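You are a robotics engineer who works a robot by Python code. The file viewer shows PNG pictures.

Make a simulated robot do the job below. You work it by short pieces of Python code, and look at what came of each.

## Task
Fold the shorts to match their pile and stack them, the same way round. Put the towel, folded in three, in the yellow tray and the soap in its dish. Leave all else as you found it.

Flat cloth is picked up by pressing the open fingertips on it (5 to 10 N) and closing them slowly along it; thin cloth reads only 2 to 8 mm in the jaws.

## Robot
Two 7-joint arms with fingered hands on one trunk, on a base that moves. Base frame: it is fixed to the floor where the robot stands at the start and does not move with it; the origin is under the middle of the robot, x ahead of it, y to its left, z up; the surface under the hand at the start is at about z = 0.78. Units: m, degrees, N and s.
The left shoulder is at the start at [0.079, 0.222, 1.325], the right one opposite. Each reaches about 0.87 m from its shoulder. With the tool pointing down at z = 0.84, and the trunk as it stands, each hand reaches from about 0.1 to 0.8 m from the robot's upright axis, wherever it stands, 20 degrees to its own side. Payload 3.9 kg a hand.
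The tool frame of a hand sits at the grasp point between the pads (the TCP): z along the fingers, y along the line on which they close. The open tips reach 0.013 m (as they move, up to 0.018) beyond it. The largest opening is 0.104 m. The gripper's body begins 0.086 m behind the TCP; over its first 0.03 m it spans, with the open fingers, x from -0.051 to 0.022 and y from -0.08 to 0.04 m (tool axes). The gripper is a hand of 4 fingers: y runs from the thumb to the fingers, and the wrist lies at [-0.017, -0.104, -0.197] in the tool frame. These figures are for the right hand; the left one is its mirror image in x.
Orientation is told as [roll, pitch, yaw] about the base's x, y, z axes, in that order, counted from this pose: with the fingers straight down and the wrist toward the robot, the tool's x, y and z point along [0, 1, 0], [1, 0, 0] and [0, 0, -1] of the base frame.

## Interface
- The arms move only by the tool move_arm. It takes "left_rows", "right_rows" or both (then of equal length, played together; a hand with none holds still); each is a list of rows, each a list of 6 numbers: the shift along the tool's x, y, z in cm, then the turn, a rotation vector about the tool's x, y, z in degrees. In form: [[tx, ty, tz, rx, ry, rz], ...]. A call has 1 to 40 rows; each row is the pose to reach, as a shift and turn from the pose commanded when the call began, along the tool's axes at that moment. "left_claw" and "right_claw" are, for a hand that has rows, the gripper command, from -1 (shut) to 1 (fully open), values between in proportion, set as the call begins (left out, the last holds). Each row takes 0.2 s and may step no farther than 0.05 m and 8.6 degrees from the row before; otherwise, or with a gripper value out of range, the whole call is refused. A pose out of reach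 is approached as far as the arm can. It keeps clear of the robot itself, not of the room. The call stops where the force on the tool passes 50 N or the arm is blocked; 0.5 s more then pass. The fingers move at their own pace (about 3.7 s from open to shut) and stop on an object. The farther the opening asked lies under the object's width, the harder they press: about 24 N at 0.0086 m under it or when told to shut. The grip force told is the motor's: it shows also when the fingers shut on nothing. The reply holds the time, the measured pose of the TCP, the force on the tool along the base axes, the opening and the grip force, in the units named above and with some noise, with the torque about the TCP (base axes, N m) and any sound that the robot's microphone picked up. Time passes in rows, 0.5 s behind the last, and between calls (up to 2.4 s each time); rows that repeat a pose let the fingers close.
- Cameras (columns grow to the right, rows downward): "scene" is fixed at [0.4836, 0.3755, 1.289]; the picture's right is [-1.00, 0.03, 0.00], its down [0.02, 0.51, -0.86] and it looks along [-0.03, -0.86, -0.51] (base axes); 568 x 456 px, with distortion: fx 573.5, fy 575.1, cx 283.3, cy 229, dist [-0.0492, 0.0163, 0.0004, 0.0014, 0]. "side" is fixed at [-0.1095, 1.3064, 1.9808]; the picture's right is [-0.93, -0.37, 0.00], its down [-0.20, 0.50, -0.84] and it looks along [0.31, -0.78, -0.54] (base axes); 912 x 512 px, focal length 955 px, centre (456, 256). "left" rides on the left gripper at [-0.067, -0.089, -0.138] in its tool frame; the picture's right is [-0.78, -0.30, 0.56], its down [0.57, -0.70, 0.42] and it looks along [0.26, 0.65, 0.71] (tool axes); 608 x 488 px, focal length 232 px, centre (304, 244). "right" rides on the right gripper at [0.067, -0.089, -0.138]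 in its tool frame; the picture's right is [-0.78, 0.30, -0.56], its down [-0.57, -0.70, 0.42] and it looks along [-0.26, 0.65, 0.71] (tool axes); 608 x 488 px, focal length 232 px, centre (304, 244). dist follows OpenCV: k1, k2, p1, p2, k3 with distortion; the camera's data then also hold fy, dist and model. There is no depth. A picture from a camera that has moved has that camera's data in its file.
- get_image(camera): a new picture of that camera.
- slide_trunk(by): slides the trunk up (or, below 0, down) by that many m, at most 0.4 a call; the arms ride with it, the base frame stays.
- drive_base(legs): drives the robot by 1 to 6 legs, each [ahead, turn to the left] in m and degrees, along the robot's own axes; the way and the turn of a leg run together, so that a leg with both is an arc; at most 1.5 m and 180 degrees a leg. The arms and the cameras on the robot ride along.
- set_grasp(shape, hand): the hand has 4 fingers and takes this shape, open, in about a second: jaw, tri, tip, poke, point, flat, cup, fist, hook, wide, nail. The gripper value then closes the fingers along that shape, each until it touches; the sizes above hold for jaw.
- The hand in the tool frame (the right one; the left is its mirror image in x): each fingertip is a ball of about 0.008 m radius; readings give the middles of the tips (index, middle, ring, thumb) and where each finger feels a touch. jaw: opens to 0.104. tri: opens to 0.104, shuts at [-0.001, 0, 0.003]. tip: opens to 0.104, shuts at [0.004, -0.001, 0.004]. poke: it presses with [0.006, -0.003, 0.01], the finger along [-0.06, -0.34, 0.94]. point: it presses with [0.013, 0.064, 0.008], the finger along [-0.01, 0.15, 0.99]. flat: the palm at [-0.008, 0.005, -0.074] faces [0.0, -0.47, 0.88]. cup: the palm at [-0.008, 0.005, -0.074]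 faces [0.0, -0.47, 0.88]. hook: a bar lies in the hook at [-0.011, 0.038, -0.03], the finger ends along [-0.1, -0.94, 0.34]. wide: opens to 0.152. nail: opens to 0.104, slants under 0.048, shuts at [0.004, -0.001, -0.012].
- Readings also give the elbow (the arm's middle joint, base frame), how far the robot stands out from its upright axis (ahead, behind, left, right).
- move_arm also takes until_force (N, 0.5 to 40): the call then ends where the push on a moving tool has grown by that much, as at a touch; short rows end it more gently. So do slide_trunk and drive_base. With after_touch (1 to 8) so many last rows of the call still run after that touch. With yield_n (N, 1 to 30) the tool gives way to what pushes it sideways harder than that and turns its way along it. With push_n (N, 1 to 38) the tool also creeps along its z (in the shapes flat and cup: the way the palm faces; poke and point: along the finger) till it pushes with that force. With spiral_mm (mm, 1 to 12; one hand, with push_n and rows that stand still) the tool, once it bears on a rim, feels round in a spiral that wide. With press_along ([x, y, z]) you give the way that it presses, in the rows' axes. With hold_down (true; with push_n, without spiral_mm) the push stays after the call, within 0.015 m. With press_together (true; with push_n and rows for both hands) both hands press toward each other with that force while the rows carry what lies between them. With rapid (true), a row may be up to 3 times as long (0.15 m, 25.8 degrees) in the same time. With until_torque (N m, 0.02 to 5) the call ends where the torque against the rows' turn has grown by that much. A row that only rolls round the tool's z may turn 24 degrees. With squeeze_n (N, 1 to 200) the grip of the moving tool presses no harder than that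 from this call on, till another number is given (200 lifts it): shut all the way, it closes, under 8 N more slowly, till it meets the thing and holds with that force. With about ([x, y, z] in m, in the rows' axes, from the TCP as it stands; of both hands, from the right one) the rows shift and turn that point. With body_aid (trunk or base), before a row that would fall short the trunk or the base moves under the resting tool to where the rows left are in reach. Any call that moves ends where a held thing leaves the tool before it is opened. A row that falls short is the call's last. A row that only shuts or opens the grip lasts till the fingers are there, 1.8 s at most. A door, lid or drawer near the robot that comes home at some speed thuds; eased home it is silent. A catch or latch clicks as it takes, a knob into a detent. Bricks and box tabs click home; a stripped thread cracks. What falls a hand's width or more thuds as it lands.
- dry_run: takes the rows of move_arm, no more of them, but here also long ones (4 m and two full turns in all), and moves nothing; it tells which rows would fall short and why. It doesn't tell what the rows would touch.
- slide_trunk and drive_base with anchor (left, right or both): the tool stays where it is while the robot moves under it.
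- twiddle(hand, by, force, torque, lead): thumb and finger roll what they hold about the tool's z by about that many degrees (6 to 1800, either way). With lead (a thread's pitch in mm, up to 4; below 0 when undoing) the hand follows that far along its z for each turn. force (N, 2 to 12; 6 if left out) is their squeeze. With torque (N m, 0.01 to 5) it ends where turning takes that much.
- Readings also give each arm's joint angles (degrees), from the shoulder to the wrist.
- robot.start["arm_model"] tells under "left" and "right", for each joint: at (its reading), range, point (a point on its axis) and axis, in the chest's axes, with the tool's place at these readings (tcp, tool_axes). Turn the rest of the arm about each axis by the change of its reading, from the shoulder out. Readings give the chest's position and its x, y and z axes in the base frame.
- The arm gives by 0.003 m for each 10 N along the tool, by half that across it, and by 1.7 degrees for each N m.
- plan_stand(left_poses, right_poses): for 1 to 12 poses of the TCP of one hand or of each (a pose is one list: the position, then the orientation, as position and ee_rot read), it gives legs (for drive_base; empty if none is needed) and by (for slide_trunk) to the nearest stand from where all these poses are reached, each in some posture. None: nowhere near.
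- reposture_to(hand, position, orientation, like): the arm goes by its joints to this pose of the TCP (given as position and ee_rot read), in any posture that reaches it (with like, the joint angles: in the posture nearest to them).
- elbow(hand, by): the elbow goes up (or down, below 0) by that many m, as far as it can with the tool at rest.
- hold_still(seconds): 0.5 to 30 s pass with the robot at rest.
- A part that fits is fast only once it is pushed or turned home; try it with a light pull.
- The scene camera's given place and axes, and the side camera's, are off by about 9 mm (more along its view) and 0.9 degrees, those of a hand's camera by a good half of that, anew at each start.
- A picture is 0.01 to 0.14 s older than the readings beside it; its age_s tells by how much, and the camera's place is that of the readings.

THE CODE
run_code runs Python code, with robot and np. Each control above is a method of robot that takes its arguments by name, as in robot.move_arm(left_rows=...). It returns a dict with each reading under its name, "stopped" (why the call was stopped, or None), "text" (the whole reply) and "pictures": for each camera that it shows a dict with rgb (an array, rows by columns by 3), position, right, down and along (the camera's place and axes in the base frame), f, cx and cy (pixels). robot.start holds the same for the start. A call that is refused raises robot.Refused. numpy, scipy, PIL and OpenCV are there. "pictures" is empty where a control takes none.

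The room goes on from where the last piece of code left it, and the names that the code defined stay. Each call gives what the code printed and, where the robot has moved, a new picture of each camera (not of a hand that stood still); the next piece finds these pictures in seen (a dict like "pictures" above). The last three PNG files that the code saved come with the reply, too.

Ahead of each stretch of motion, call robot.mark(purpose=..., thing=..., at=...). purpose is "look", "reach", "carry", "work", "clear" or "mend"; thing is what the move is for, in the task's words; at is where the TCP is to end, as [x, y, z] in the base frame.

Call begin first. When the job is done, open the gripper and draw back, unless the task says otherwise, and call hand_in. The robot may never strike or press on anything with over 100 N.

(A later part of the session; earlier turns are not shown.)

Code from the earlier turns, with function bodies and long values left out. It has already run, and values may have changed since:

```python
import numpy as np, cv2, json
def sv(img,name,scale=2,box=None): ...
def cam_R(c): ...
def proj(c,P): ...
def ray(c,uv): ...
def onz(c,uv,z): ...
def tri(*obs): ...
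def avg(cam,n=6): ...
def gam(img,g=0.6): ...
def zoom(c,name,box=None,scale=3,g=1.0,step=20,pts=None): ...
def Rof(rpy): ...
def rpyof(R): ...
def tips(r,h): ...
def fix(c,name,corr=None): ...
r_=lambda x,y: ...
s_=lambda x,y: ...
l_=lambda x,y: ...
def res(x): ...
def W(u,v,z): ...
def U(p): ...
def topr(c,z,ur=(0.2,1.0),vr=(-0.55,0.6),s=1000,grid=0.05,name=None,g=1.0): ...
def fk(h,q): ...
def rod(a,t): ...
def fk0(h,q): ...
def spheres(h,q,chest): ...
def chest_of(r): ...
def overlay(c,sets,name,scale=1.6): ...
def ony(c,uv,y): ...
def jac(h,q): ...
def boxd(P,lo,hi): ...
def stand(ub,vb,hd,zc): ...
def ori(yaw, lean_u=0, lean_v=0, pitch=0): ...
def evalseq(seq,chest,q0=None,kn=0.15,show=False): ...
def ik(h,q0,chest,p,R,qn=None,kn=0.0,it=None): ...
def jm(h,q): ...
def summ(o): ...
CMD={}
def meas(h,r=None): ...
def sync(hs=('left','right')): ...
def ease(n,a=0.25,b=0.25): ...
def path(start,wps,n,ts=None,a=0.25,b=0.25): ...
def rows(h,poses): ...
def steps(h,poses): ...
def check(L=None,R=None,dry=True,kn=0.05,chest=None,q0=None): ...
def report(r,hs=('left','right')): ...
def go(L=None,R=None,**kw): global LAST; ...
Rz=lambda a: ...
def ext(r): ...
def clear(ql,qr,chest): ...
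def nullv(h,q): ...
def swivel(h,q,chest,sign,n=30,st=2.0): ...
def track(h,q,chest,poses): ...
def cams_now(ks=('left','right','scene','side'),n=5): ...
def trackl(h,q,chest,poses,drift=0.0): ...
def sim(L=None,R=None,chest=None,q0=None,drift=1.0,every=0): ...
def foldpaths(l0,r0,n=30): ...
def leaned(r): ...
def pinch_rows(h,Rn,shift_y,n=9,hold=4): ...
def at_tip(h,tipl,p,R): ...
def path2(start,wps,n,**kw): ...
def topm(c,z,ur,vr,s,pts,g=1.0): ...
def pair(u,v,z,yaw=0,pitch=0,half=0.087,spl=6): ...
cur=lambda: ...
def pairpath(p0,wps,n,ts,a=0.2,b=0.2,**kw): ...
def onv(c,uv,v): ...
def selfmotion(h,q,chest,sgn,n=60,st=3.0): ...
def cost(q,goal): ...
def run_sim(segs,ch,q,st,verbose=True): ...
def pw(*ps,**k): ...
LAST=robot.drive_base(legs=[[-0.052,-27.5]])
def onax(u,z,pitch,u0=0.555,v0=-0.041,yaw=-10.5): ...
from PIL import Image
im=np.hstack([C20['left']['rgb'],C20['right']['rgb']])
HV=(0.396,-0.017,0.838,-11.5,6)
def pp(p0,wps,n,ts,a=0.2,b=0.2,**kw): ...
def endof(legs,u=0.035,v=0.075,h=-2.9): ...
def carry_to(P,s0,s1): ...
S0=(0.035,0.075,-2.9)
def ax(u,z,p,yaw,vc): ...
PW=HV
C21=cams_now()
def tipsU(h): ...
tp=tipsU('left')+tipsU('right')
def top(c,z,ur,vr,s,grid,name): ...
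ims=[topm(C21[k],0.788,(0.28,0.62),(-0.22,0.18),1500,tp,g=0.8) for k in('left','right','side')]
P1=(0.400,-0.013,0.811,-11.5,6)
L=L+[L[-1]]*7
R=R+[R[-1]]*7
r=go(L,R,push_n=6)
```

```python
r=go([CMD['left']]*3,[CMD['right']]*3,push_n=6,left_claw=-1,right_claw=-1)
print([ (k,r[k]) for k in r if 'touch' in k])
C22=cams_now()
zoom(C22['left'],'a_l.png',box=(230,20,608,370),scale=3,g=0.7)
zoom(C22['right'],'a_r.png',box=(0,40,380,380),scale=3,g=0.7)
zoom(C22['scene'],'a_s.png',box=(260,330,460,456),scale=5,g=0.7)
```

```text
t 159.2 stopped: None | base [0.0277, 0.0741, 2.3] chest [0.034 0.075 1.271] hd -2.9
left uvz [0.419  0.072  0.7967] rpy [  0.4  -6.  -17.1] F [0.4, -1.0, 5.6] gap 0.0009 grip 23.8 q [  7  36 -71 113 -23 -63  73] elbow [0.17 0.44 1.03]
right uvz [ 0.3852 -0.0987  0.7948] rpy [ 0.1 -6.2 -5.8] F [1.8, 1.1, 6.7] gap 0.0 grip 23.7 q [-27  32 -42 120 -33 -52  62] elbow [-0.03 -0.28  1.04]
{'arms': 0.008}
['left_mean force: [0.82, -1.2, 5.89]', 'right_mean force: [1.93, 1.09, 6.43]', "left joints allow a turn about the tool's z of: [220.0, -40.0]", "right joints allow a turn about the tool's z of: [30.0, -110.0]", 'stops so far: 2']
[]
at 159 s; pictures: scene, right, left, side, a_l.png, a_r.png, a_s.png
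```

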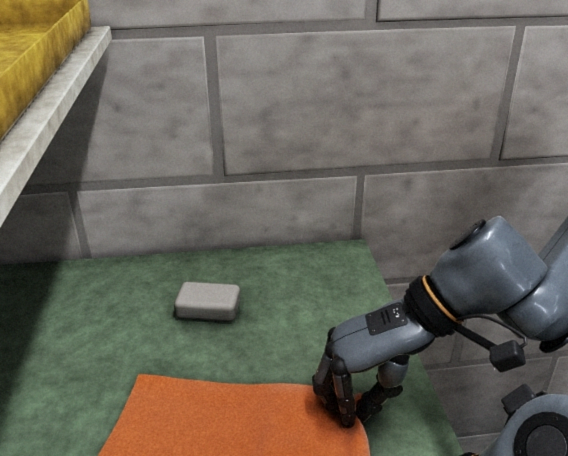

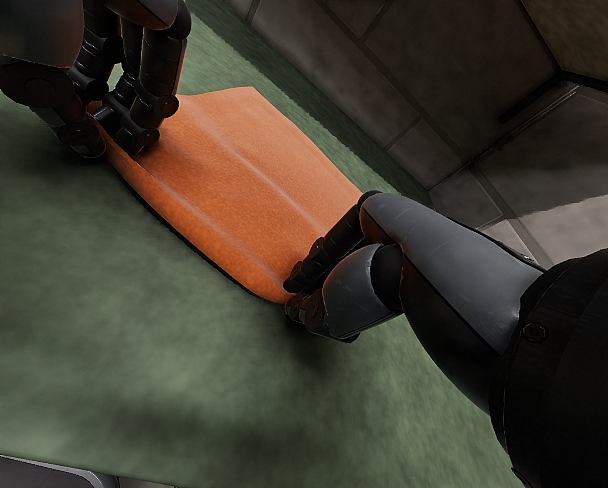

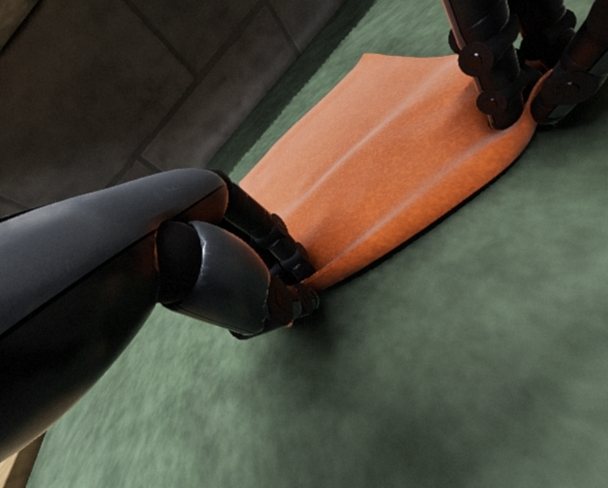

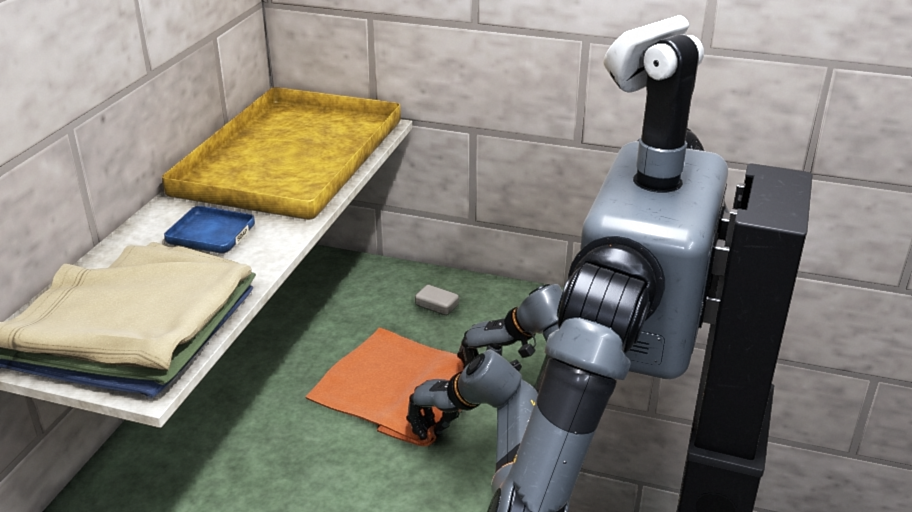

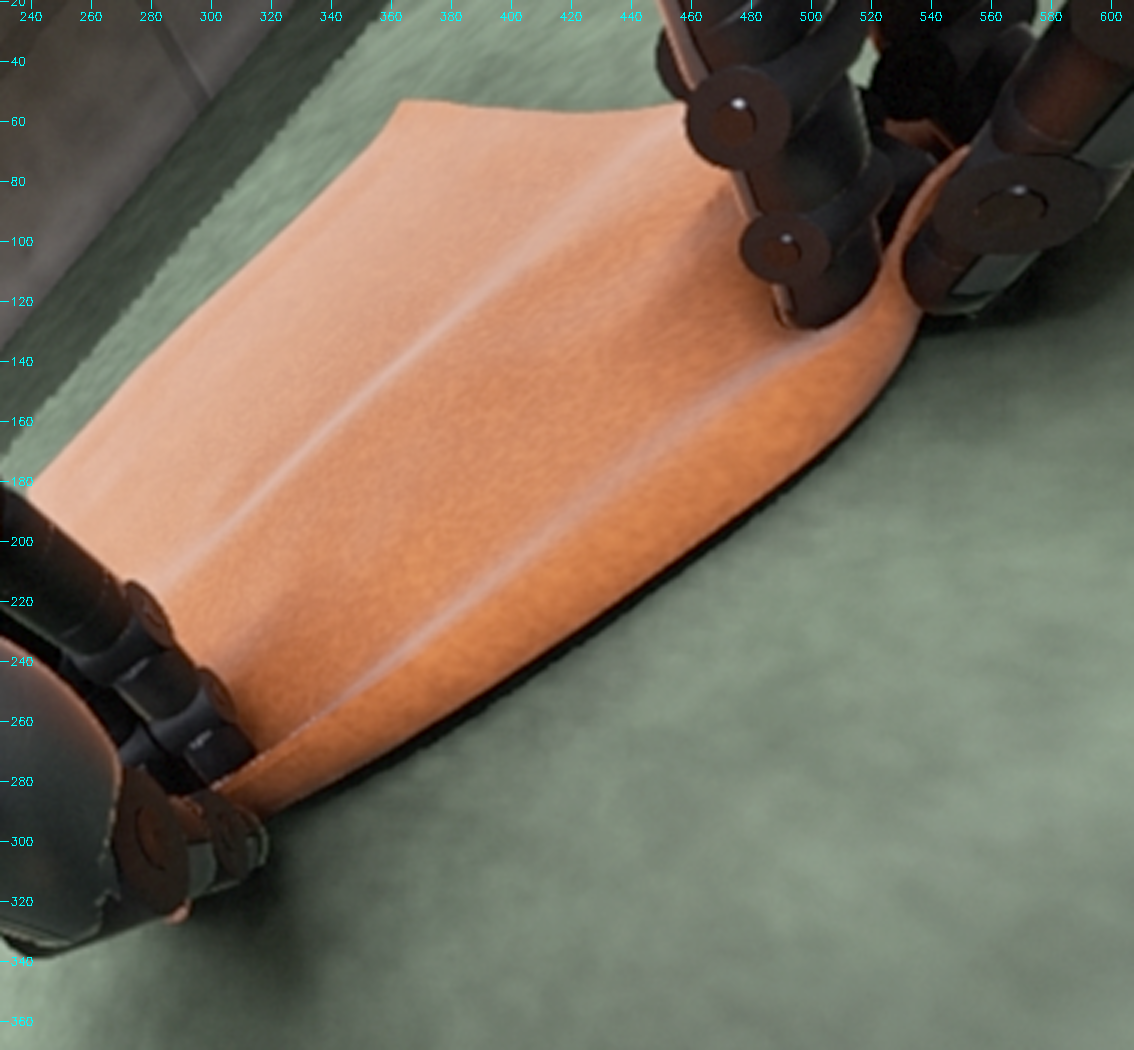

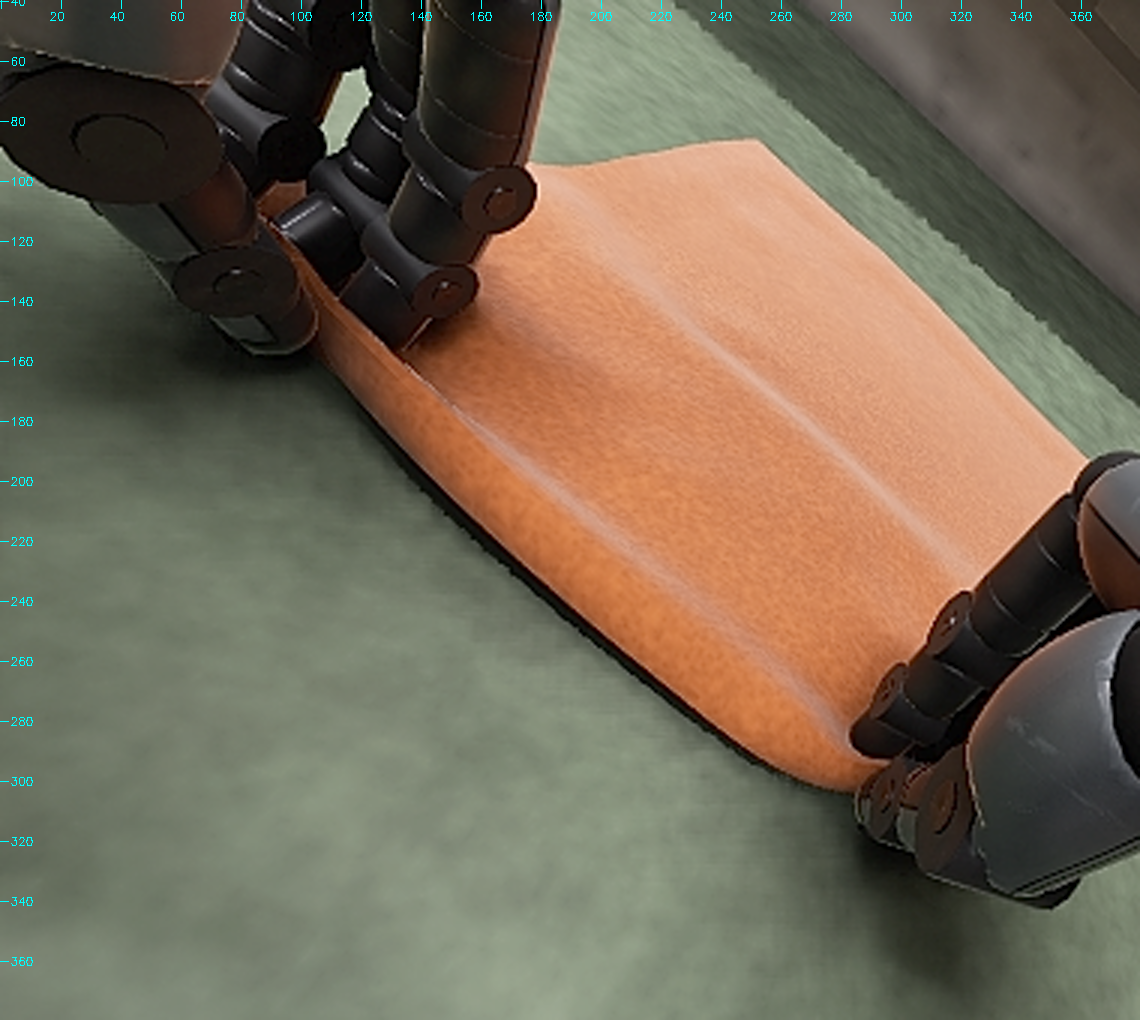

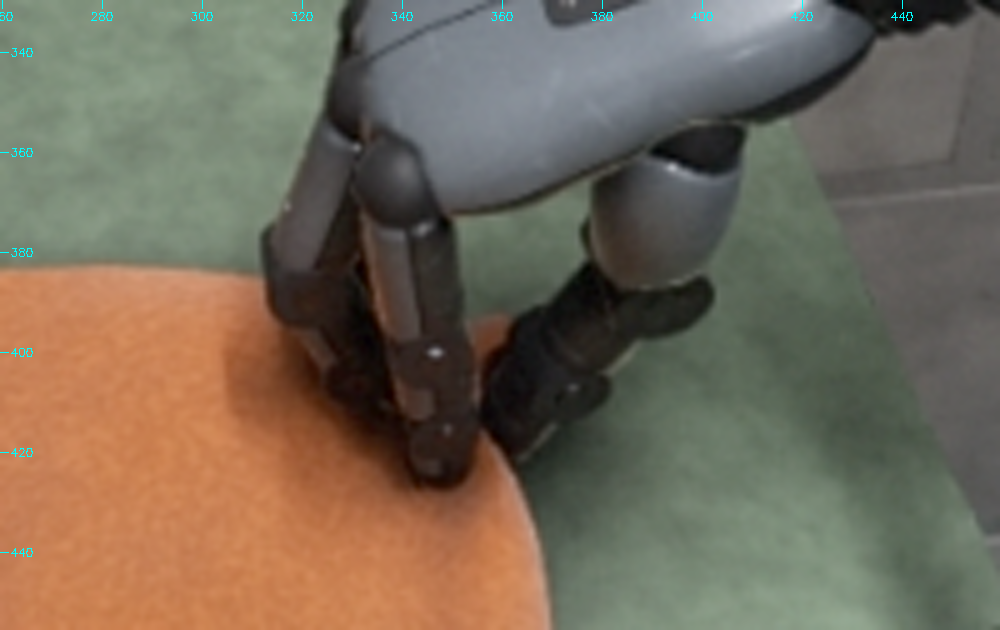

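```python
robot.mark(purpose='carry',thing='towel',at=[float(x) for x in W(0.75,-0.17,1.175)])
LAST=robot.slide_trunk(by=0.06);sync();report(LAST)
C23=cams_now()
zoom(C23['left'],'a_l.png',box=(230,20,608,400),scale=3,g=0.7)
zoom(C23['right'],'a_r.png',box=(0,40,380,420),scale=3,g=0.7)
```

```text
t 160.6 stopped: None | base [0.0277, 0.0741, 2.3] chest [0.035 0.075 1.331] hd -2.9
left uvz [0.4188 0.0732 0.8529] rpy [  0.6  -5.6 -17.1] F [0.3, -0.5, -0.1] gap 0.0009 grip 24.0 q [  7  36 -71 113 -23 -63  73] elbow [0.17 0.44 1.09]
right uvz [ 0.3841 -0.0996  0.8501] rpy [ 0.  -5.8 -5.8] F [0.7, 0.4, -0.5] gap 0.0 grip 23.7 q [-27  32 -42 120 -33 -51  62] elbow [-0.03 -0.28  1.1 ]
{'arms': 0.01}
['stops so far: 2']
at 161 s; pictures: scene, right, left, side, a_l.png, a_r.png
```

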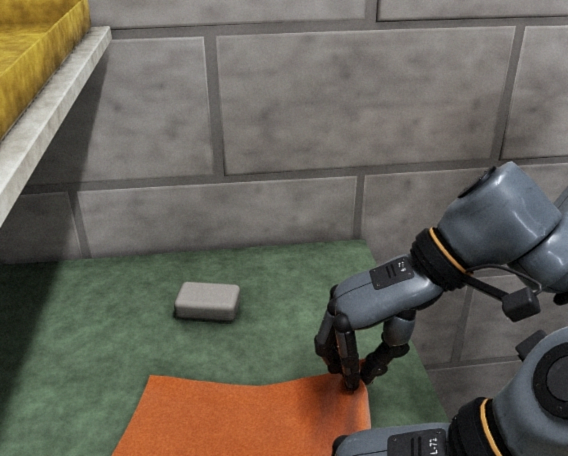

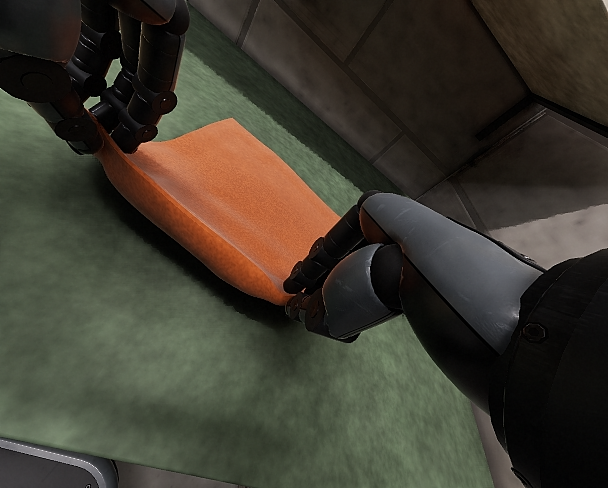

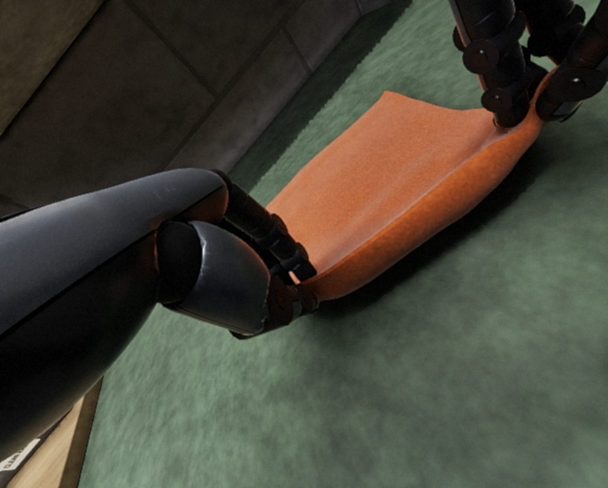

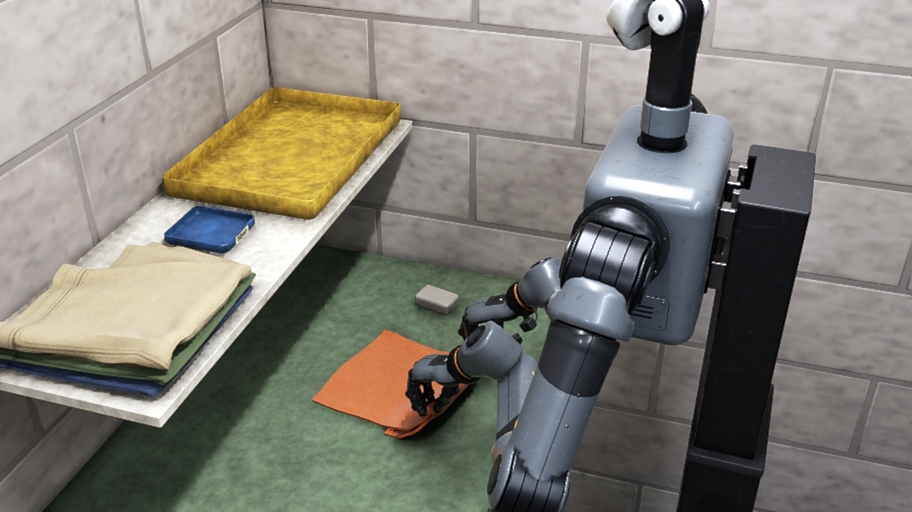

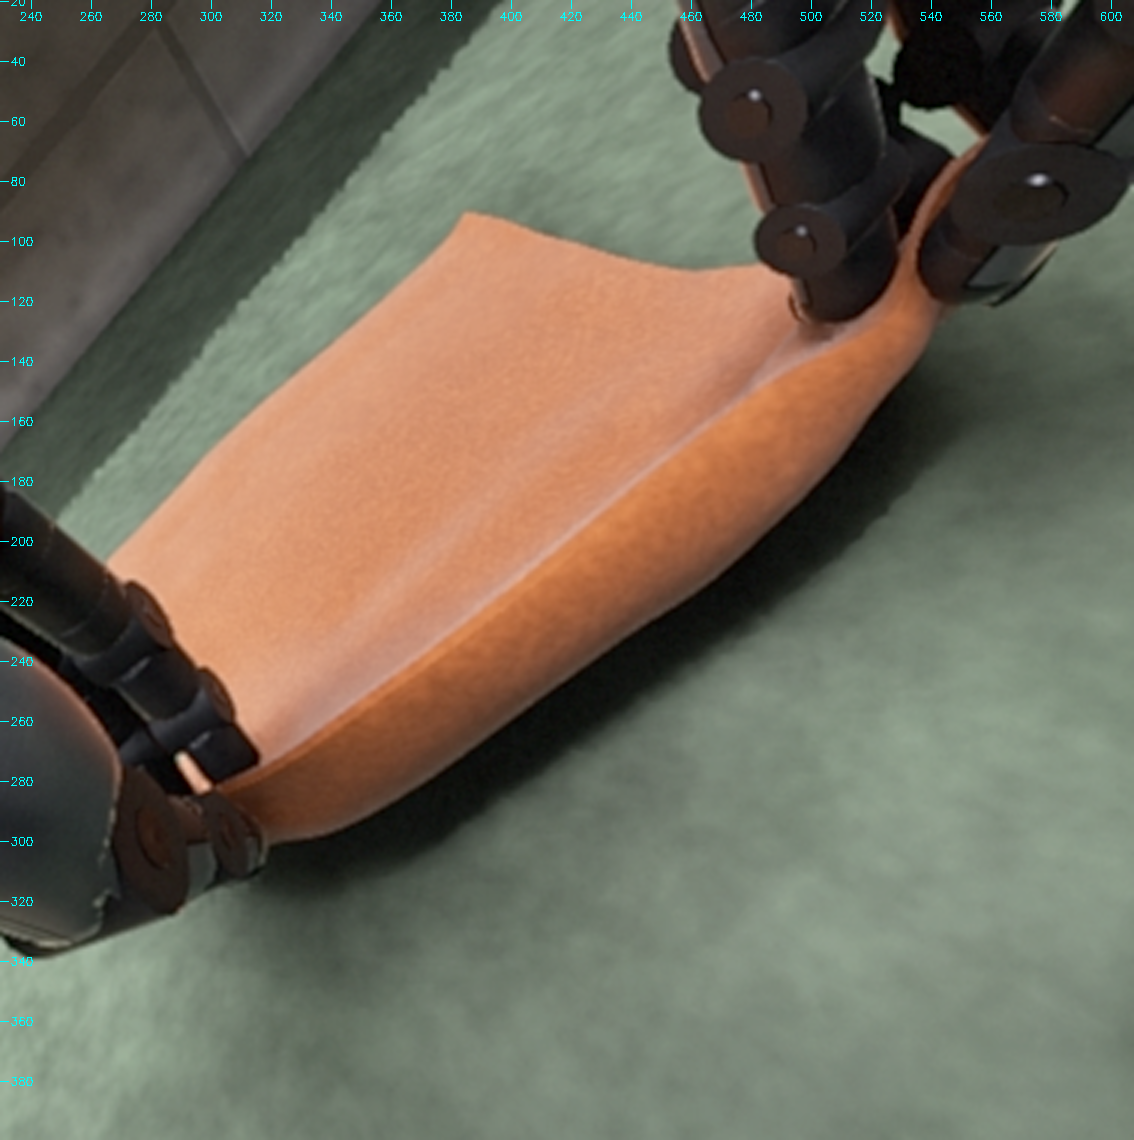

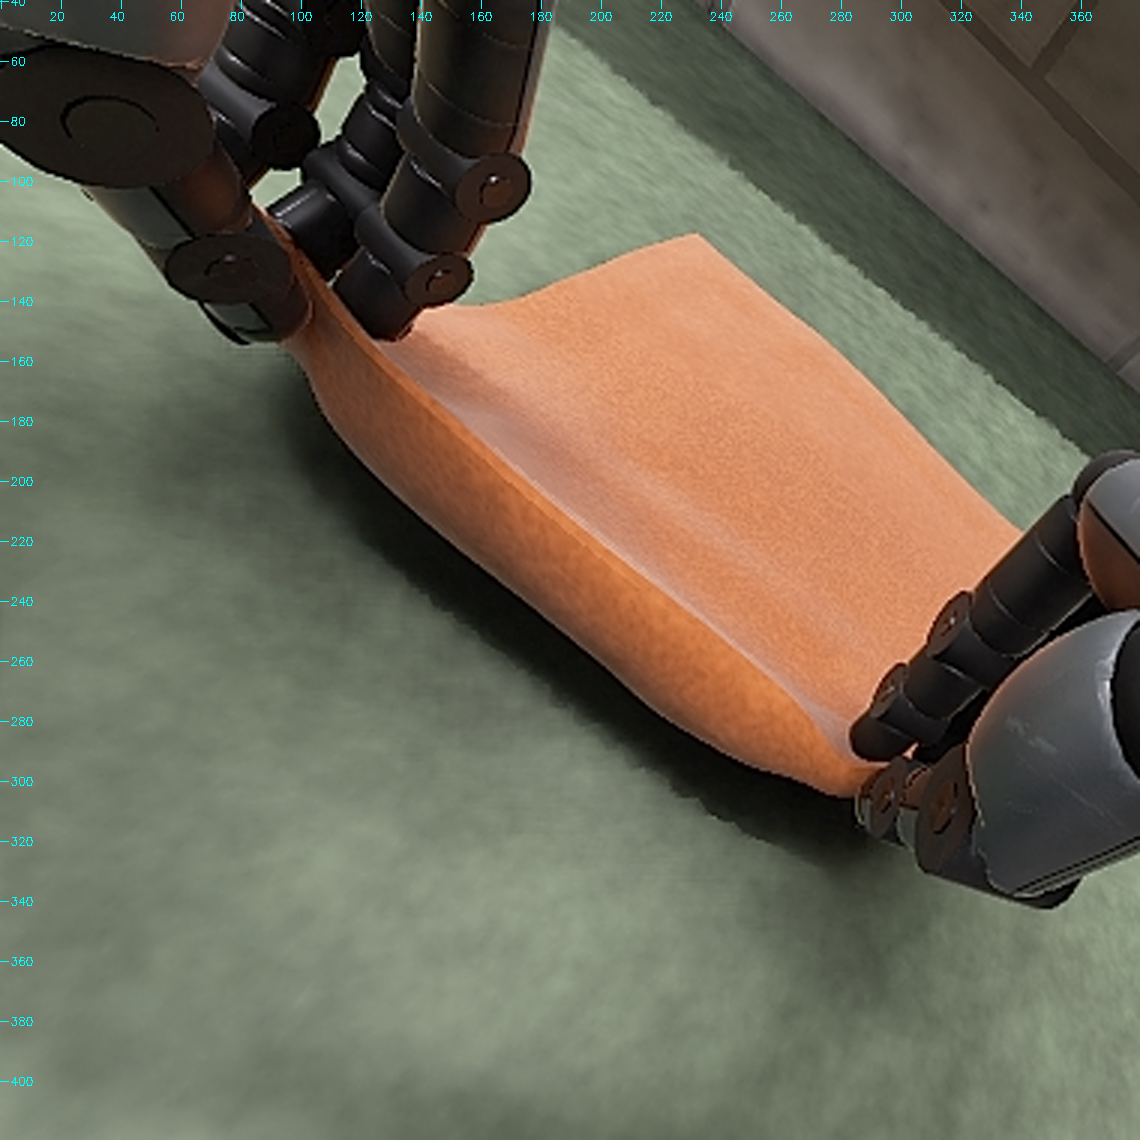

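```python
LAST=robot.slide_trunk(by=0.155);sync();report(LAST)
G2=(0.4015,-0.013,1.008,-11.5,6)
legs=[[0.13,-14]];S1=endof(legs);print(S1)
for TOPP,mid in [((0.62,0.005,1.52,9,33),[(0.47,-0.012,1.17,-9,6),(0.54,-0.005,1.42,-1,18)]),((0.63,0.005,1.52,9,30),[(0.48,-0.012,1.17,-9,6),(0.56,-0.005,1.42,-1,14)])]:
    L,R=pairpath(G2,mid+[TOPP],18,[0.31,0.75,1],a=0.15,b=0.2);print(steps('left',L),steps('right',R));q2=sim(L,R,drift=0.8,every=3)
    T=carry_to(TOPP,S0,S1);print(np.round(T,3))
    ch1=stand(*S1,1.486);yaw=-3;vc=-0.17
    L2,R2=pp(T,[ax(0.74,1.43,28,yaw,vc),ax(0.88,1.29,20,yaw,vc),ax(0.84,1.255,22,yaw,vc),ax(0.75,1.175,25,yaw,vc)],24,[0.2,0.55,0.7,1]);q3=sim(L2,R2,ch1,q2,drift=0.8)
```

```text
t 162.9 stopped: None | base [0.0277, 0.0741, 2.3] chest [0.035 0.075 1.486] hd -2.9
left uvz [0.419  0.0728 1.0081] rpy [  0.5  -5.6 -17.1] F [0.2, -0.4, -0.4] gap 0.0009 grip 23.8 q [  7  36 -71 113 -23 -62  73] elbow [0.17 0.44 1.24]
right uvz [ 0.3845 -0.0997  1.005 ] rpy [ 0.  -5.8 -5.8] F [0.7, 0.3, -0.3] gap 0.0 grip 24.3 q [-27  32 -42 120 -33 -51  62] elbow [-0.03 -0.27  1.25]
{'arms': 0.009}
['stops so far: 2']
(np.float64(0.162745863596194), np.float64(0.05270477772427555), -16.9)
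(np.float64(0.0391), np.float64(4.6)) (np.float64(0.0398), np.float64(4.6))
0 [  8  36 -71 114 -22 -63  72] [-27  33 -42 121 -31 -53  61] e 0.000 0.000 {'arms': 0.01}
3 [ 15  37 -65 125 -10 -75  65] [-17  34 -39 133 -18 -69  52] e 0.000 0.000 {'arms': 0.01}
6 [ 24  35 -56 133   3 -89  61] [ -3  32 -33 142  -4 -87  44] e 0.000 0.000 {'arms': 0.01}
9 [  36   31  -47  137   10 -103   59] [  14   27  -24  143    6 -102   37] e 0.000 0.013 {'arms': 0.014}
12 [  49   30  -40  135   14 -111   60] [  31   24  -16  140   15 -107   32] e 0.000 0.000 {'arms': 0.016}
15 [  60   33  -40  127   11 -109   64] [ 41  24 -10 129  21 -94  25] e 0.000 0.000 {'arms': 0.019}
err 0.000 0.013 margin 3 1 {'arms': (0.01, 0)} [  63   34  -42  125    9 -108   65] [ 43  25  -9 126  23 -88  23]
[ 0.713 -0.157  1.52  -5.    33.   ]
err 0.000 0.000 margin 7 18 {'arms': (0.016, 12), 'Lshelf': (0.032, 23), 'Lwall': (0.026, 12), 'Rshelf': (0.032, 23), 'Rwall': (0.036, 12)} [ 39  36 -68 104 -13 -78  90] [ 14  26 -27 104  11 -44  22]
(np.float64(0.0395), np.float64(4.9)) (np.float64(0.0403), np.float64(4.9))
0 [  8  36 -71 114 -22 -63  72] [-26  32 -42 121 -31 -53  61] e 0.000 0.000 {'arms': 0.01}
3 [ 15  37 -64 124  -9 -74  65] [-16  34 -39 133 -17 -69  51] e 0.000 0.000 {'arms': 0.01}
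6 [ 26  35 -55 131   5 -88  60] [  0  32 -33 140  -2 -87  44] e 0.000 0.000 {'arms': 0.01}
9 [  38   32  -45  133   15 -102   59] [  18   28  -23  141   10 -103   38] e 0.000 0.000 {'arms': 0.012}
12 [  52   31  -38  130   21 -110   60] [  36   27  -15  135   21 -108   34] e 0.000 0.000 {'arms': 0.014}
15 [  63   34  -40  124   17 -108   65] [ 44  28 -11 125  26 -95  28] e 0.000 0.000 {'arms': 0.018}
err 0.000 0.000 margin 4 2 {'arms': (0.01, 0)} [  66   36  -42  122   15 -107   66] [ 46  29 -10 122  27 -89  25]
[ 0.723 -0.159  1.52  -5.    30.   ]
err 0.000 0.000 margin 7 21 {'arms': (0.016, 12), 'Lshelf': (0.032, 23), 'Lwall': (0.026, 12), 'Rshelf': (0.032, 23), 'Rwall': (0.036, 12)} [ 41  37 -70 105 -12 -79  92] [ 15  29 -29 104  10 -43  25]
at 163 s; pictures: scene, right, left, side
```

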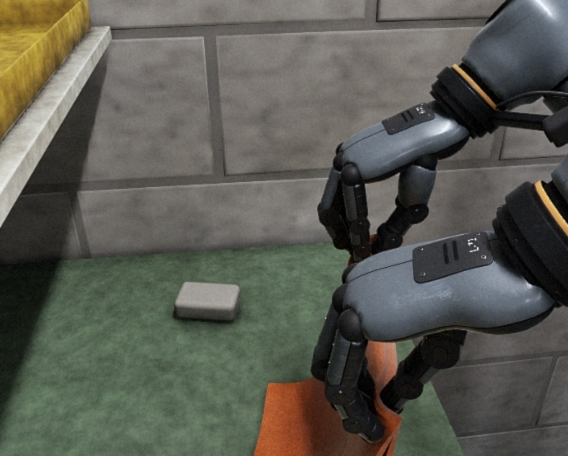

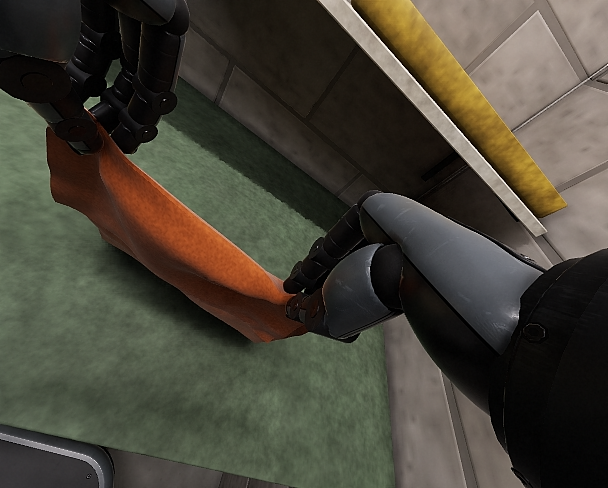

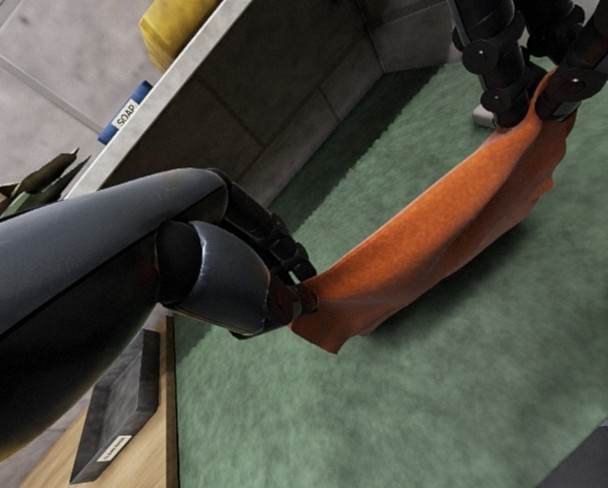

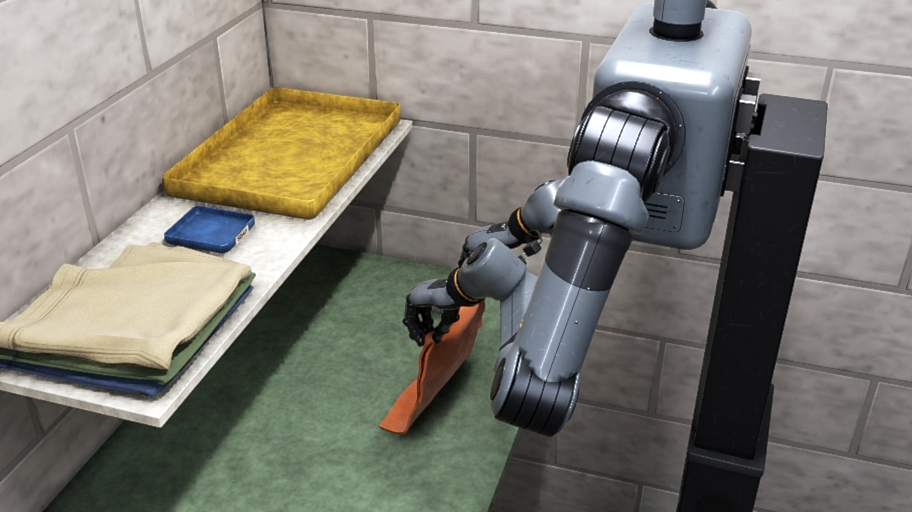

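```python
TOPP=(0.625,0.005,1.52,9,30)
L,R=pairpath(G2,[(0.495,-0.012,1.17,-9,6),(0.57,-0.005,1.42,-1,14),TOPP],19,[0.32,0.77,1],a=0.15,b=0.25);print(steps('left',L),steps('right',R));q2=sim(L,R,drift=0.8)
d=robot.dry_run(left_rows=rows('left',L),right_rows=rows('right',R))['text'];print(d[:400])
if d.startswith('every row'):
    r=go(L,R);PW=TOPP
    C24=cams_now()
    zoom(C24['side'],'a_s.png',box=(250,0,520,260),scale=4,g=0.9)
```

```text
(np.float64(0.0366), np.float64(4.9)) (np.float64(0.0374), np.float64(4.9))
err 0.000 0.000 margin 5 5 {'arms': (0.01, 0)} [  66   36  -42  123   15 -108   67] [ 45  30 -11 124  28 -89  26]
every row is in reach
left fingertips at the last pose, as now bent (base frame): [[0.611, 0.138, 1.523], [0.608, 0.157, 1.523], [0.599, 0.175, 1.522], [0.594, 0.144, 1.514]]
right fingertips at the last pose, as now bent (base frame): [[0.646, -0.015, 1.519], [0.654, -0.031, 1.523], [0.653, -0.05, 1.522], [0.636, -0.028, 1.514]]
t 167.6 stopped: None | base [0.0277, 0.0741, 2.3] chest [0.035 0.075 1.486] hd -2.9
left uvz [0.6102 0.0906 1.5208] rpy [ -0.2 -30.4   3. ] F [0.6, 0.0, -0.1] gap 0.0008 grip 24.3 q [  62   30  -38  122    8 -109   60] elbow [0.4  0.35 1.4 ]
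right uvz [ 0.6377 -0.0811  1.5211] rpy [ -0.  -30.2  15. ] F [1.0, 1.1, -0.4] gap 0.0 grip 24.5 q [ 46  25  -9 123  25 -91  23] elbow [ 0.33 -0.25  1.33]
{'arms': 0.02}
["left joints allow a turn about the tool's z of: [250.0, -10.0]", "right joints allow a turn about the tool's z of: [30.0, -220.0]", 'stops so far: 2']
at 168 s; pictures: scene, right, left, side, a_s.png
```

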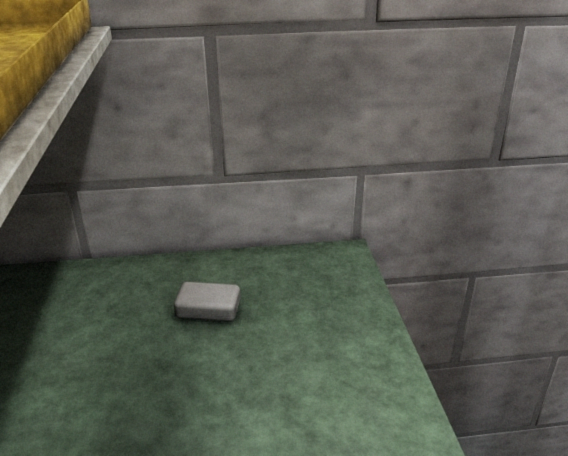

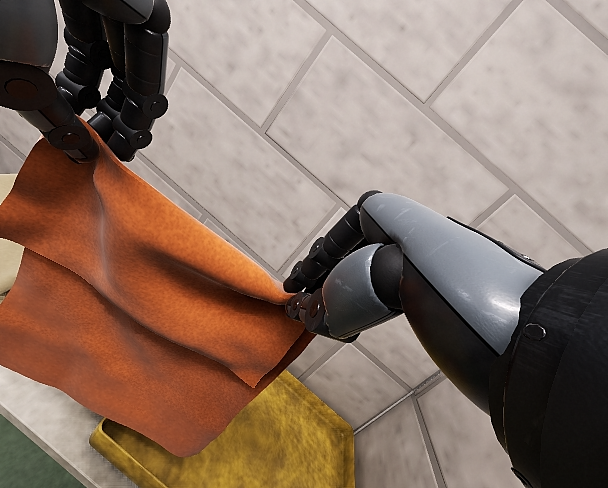

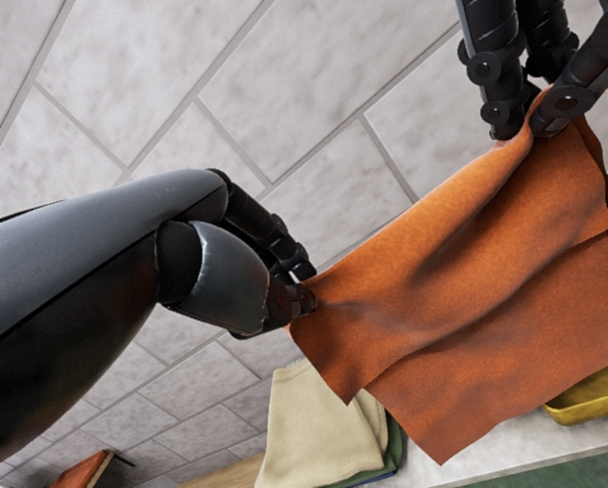

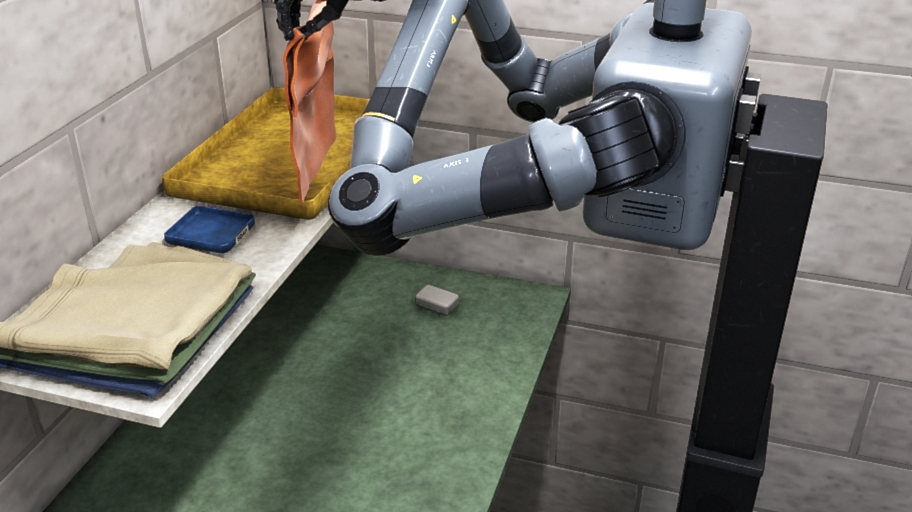

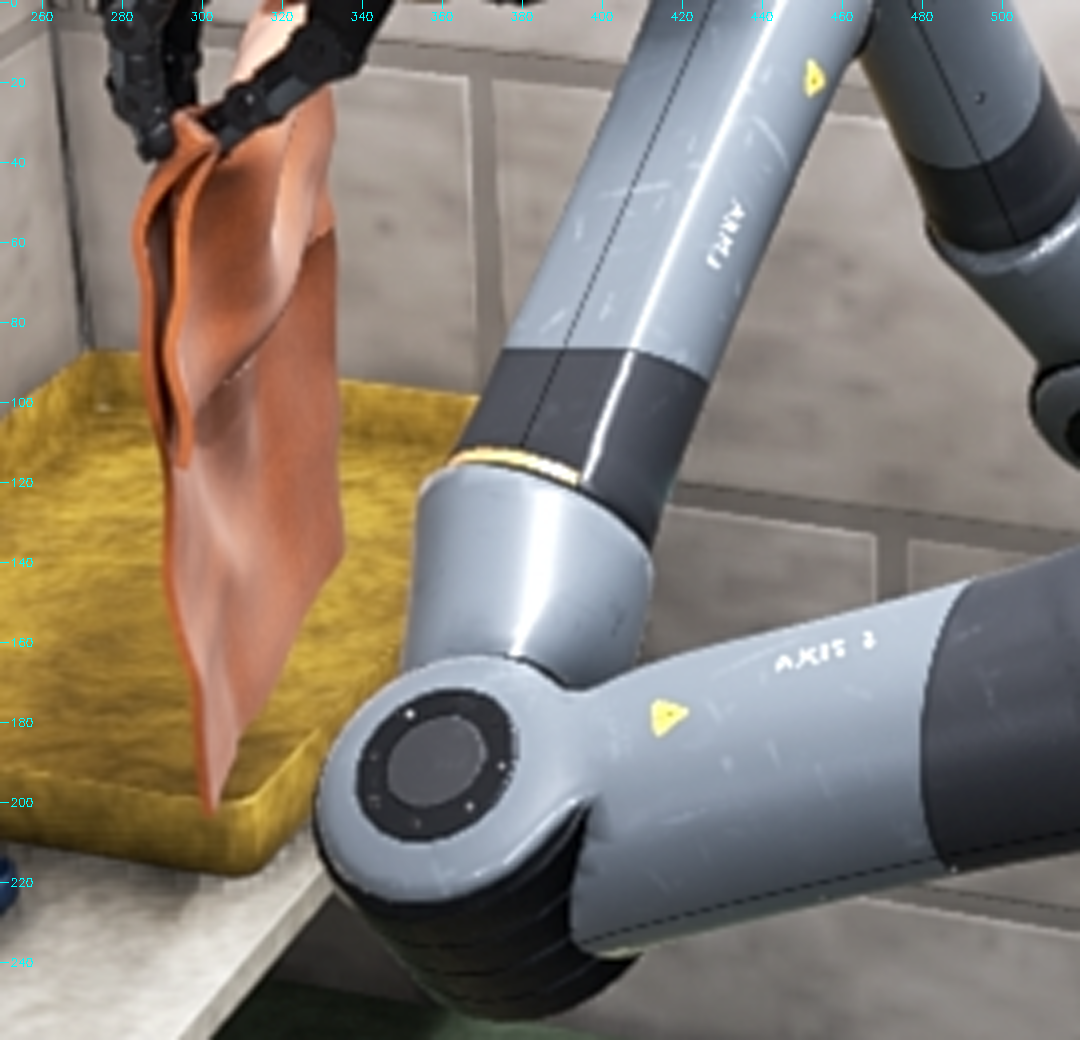

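```python
sd,lf,rt=C24['side'],C24['left'],C24['right']
for n,obs in [('botL',[(sd,(302,203)),(lf,(441,465))]),('flapL',[(sd,(295,116)),(lf,(347,405))]),('botR',[(sd,(335,138)),(rt,(186,458))]),('flapR',[(sd,(333,57)),(rt,(253,388))])]:
    p,e=tri(*obs);print(n,U(p).round(3),e,'hang',round(1.521-p[2],3))
for h in('left','right'): print(h,U(meas(h)[0]).round(3))
zoom(lf,'a_l.png',box=(260,80,608,488),scale=2.5 if False else 3,g=0.8)
zoom(rt,'a_r.png',box=(0,80,380,488),scale=3,g=0.8)
```

```text
botL [0.618 0.117 1.247] [0.002, 0.002] hang 0.274
flapL [0.609 0.134 1.403] [0.0018, 0.0018] hang 0.118
botR [ 0.664 -0.12   1.247] [0.0014, 0.0014] hang 0.274
flapR [ 0.656 -0.113  1.402] [0.0003, 0.0003] hang 0.119
left [0.61  0.091 1.521]
right [ 0.638 -0.081  1.521]
at 168 s; pictures: a_l.png, a_r.png
```

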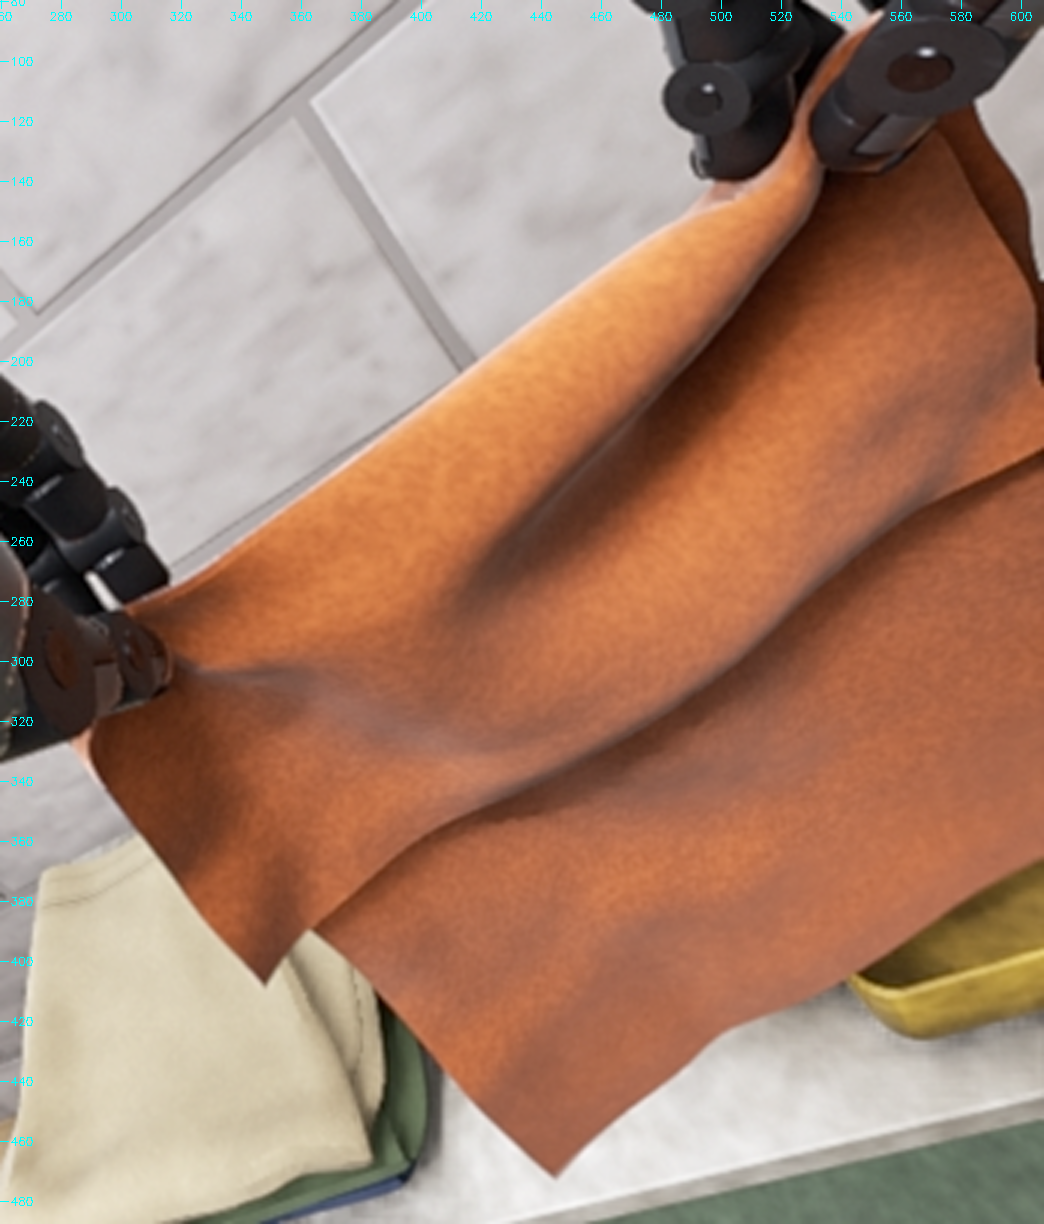

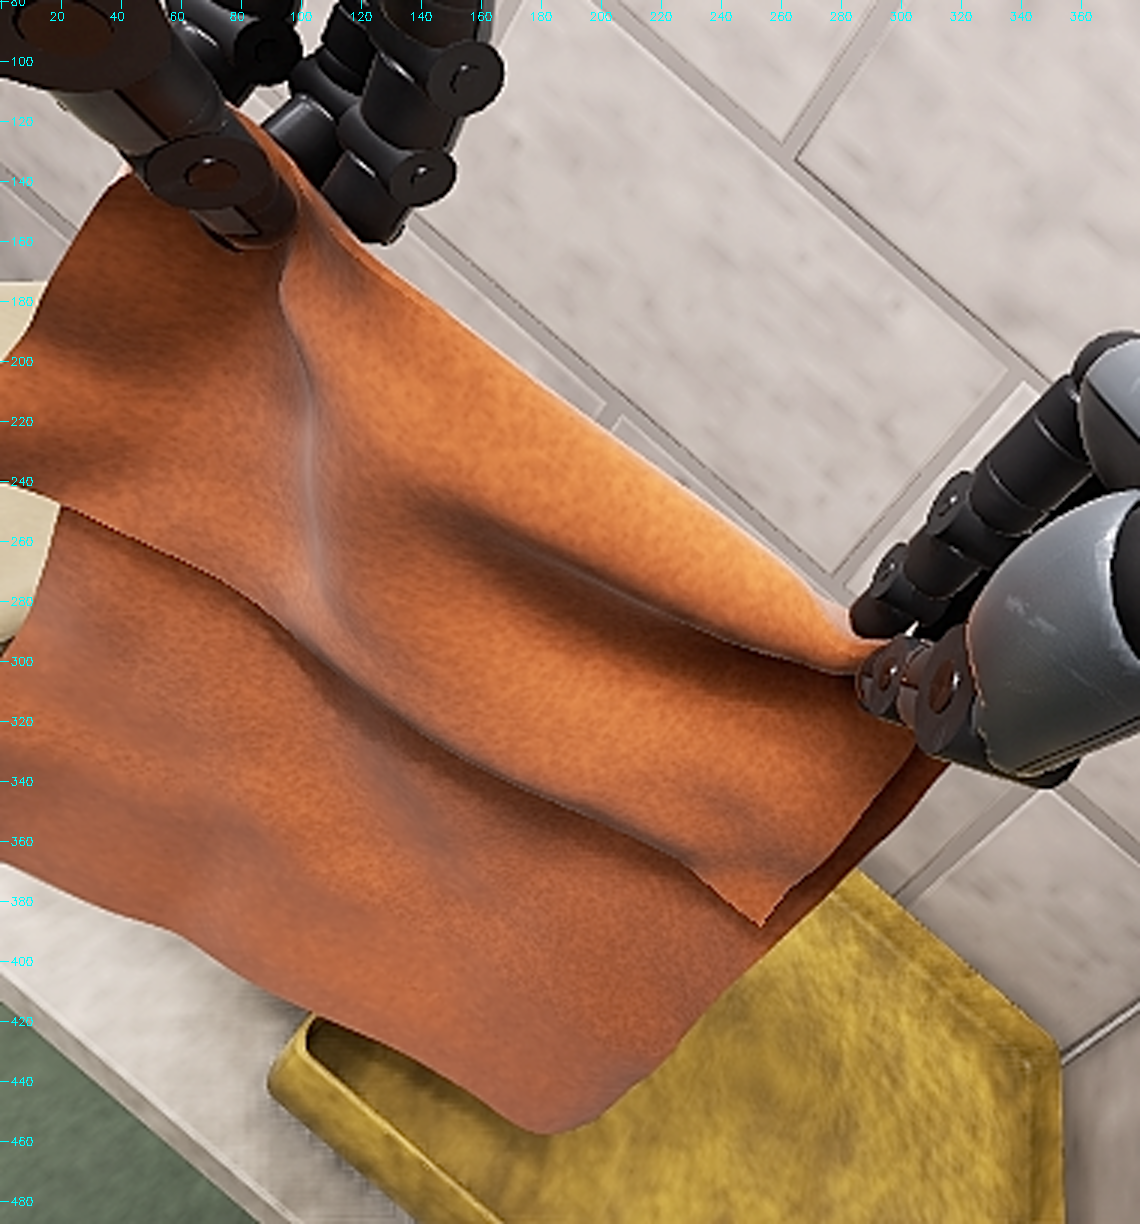

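```python
LAST=robot.drive_base(legs=[[0.13,-14]]);sync();report(LAST)
C25=cams_now()
zoom(C25['side'],'a_s.png',box=(150,0,450,250),scale=4,g=0.9)
```

```text
t 170.8 stopped: None | base [0.1553, 0.066, -11.7] chest [0.167 0.05  1.486] hd -16.8
left uvz [ 0.729  -0.0732  1.5182] rpy [ -0.1 -30.1 -11. ] F [0.9, -0.2, -0.3] gap 0.0008 grip 24.1 q [  62   29  -38  122    8 -110   60] elbow [0.58 0.23 1.4 ]
right uvz [ 0.7151 -0.2466  1.5179] rpy [  0.1 -29.8   1. ] F [1.7, 0.8, -0.3] gap 0.0 grip 24.1 q [ 46  25  -9 123  25 -91  23] elbow [ 0.37 -0.33  1.33]
{'arms': 0.02}
['stops so far: 2']
at 171 s; pictures: scene, right, left, side, a_s.png
```

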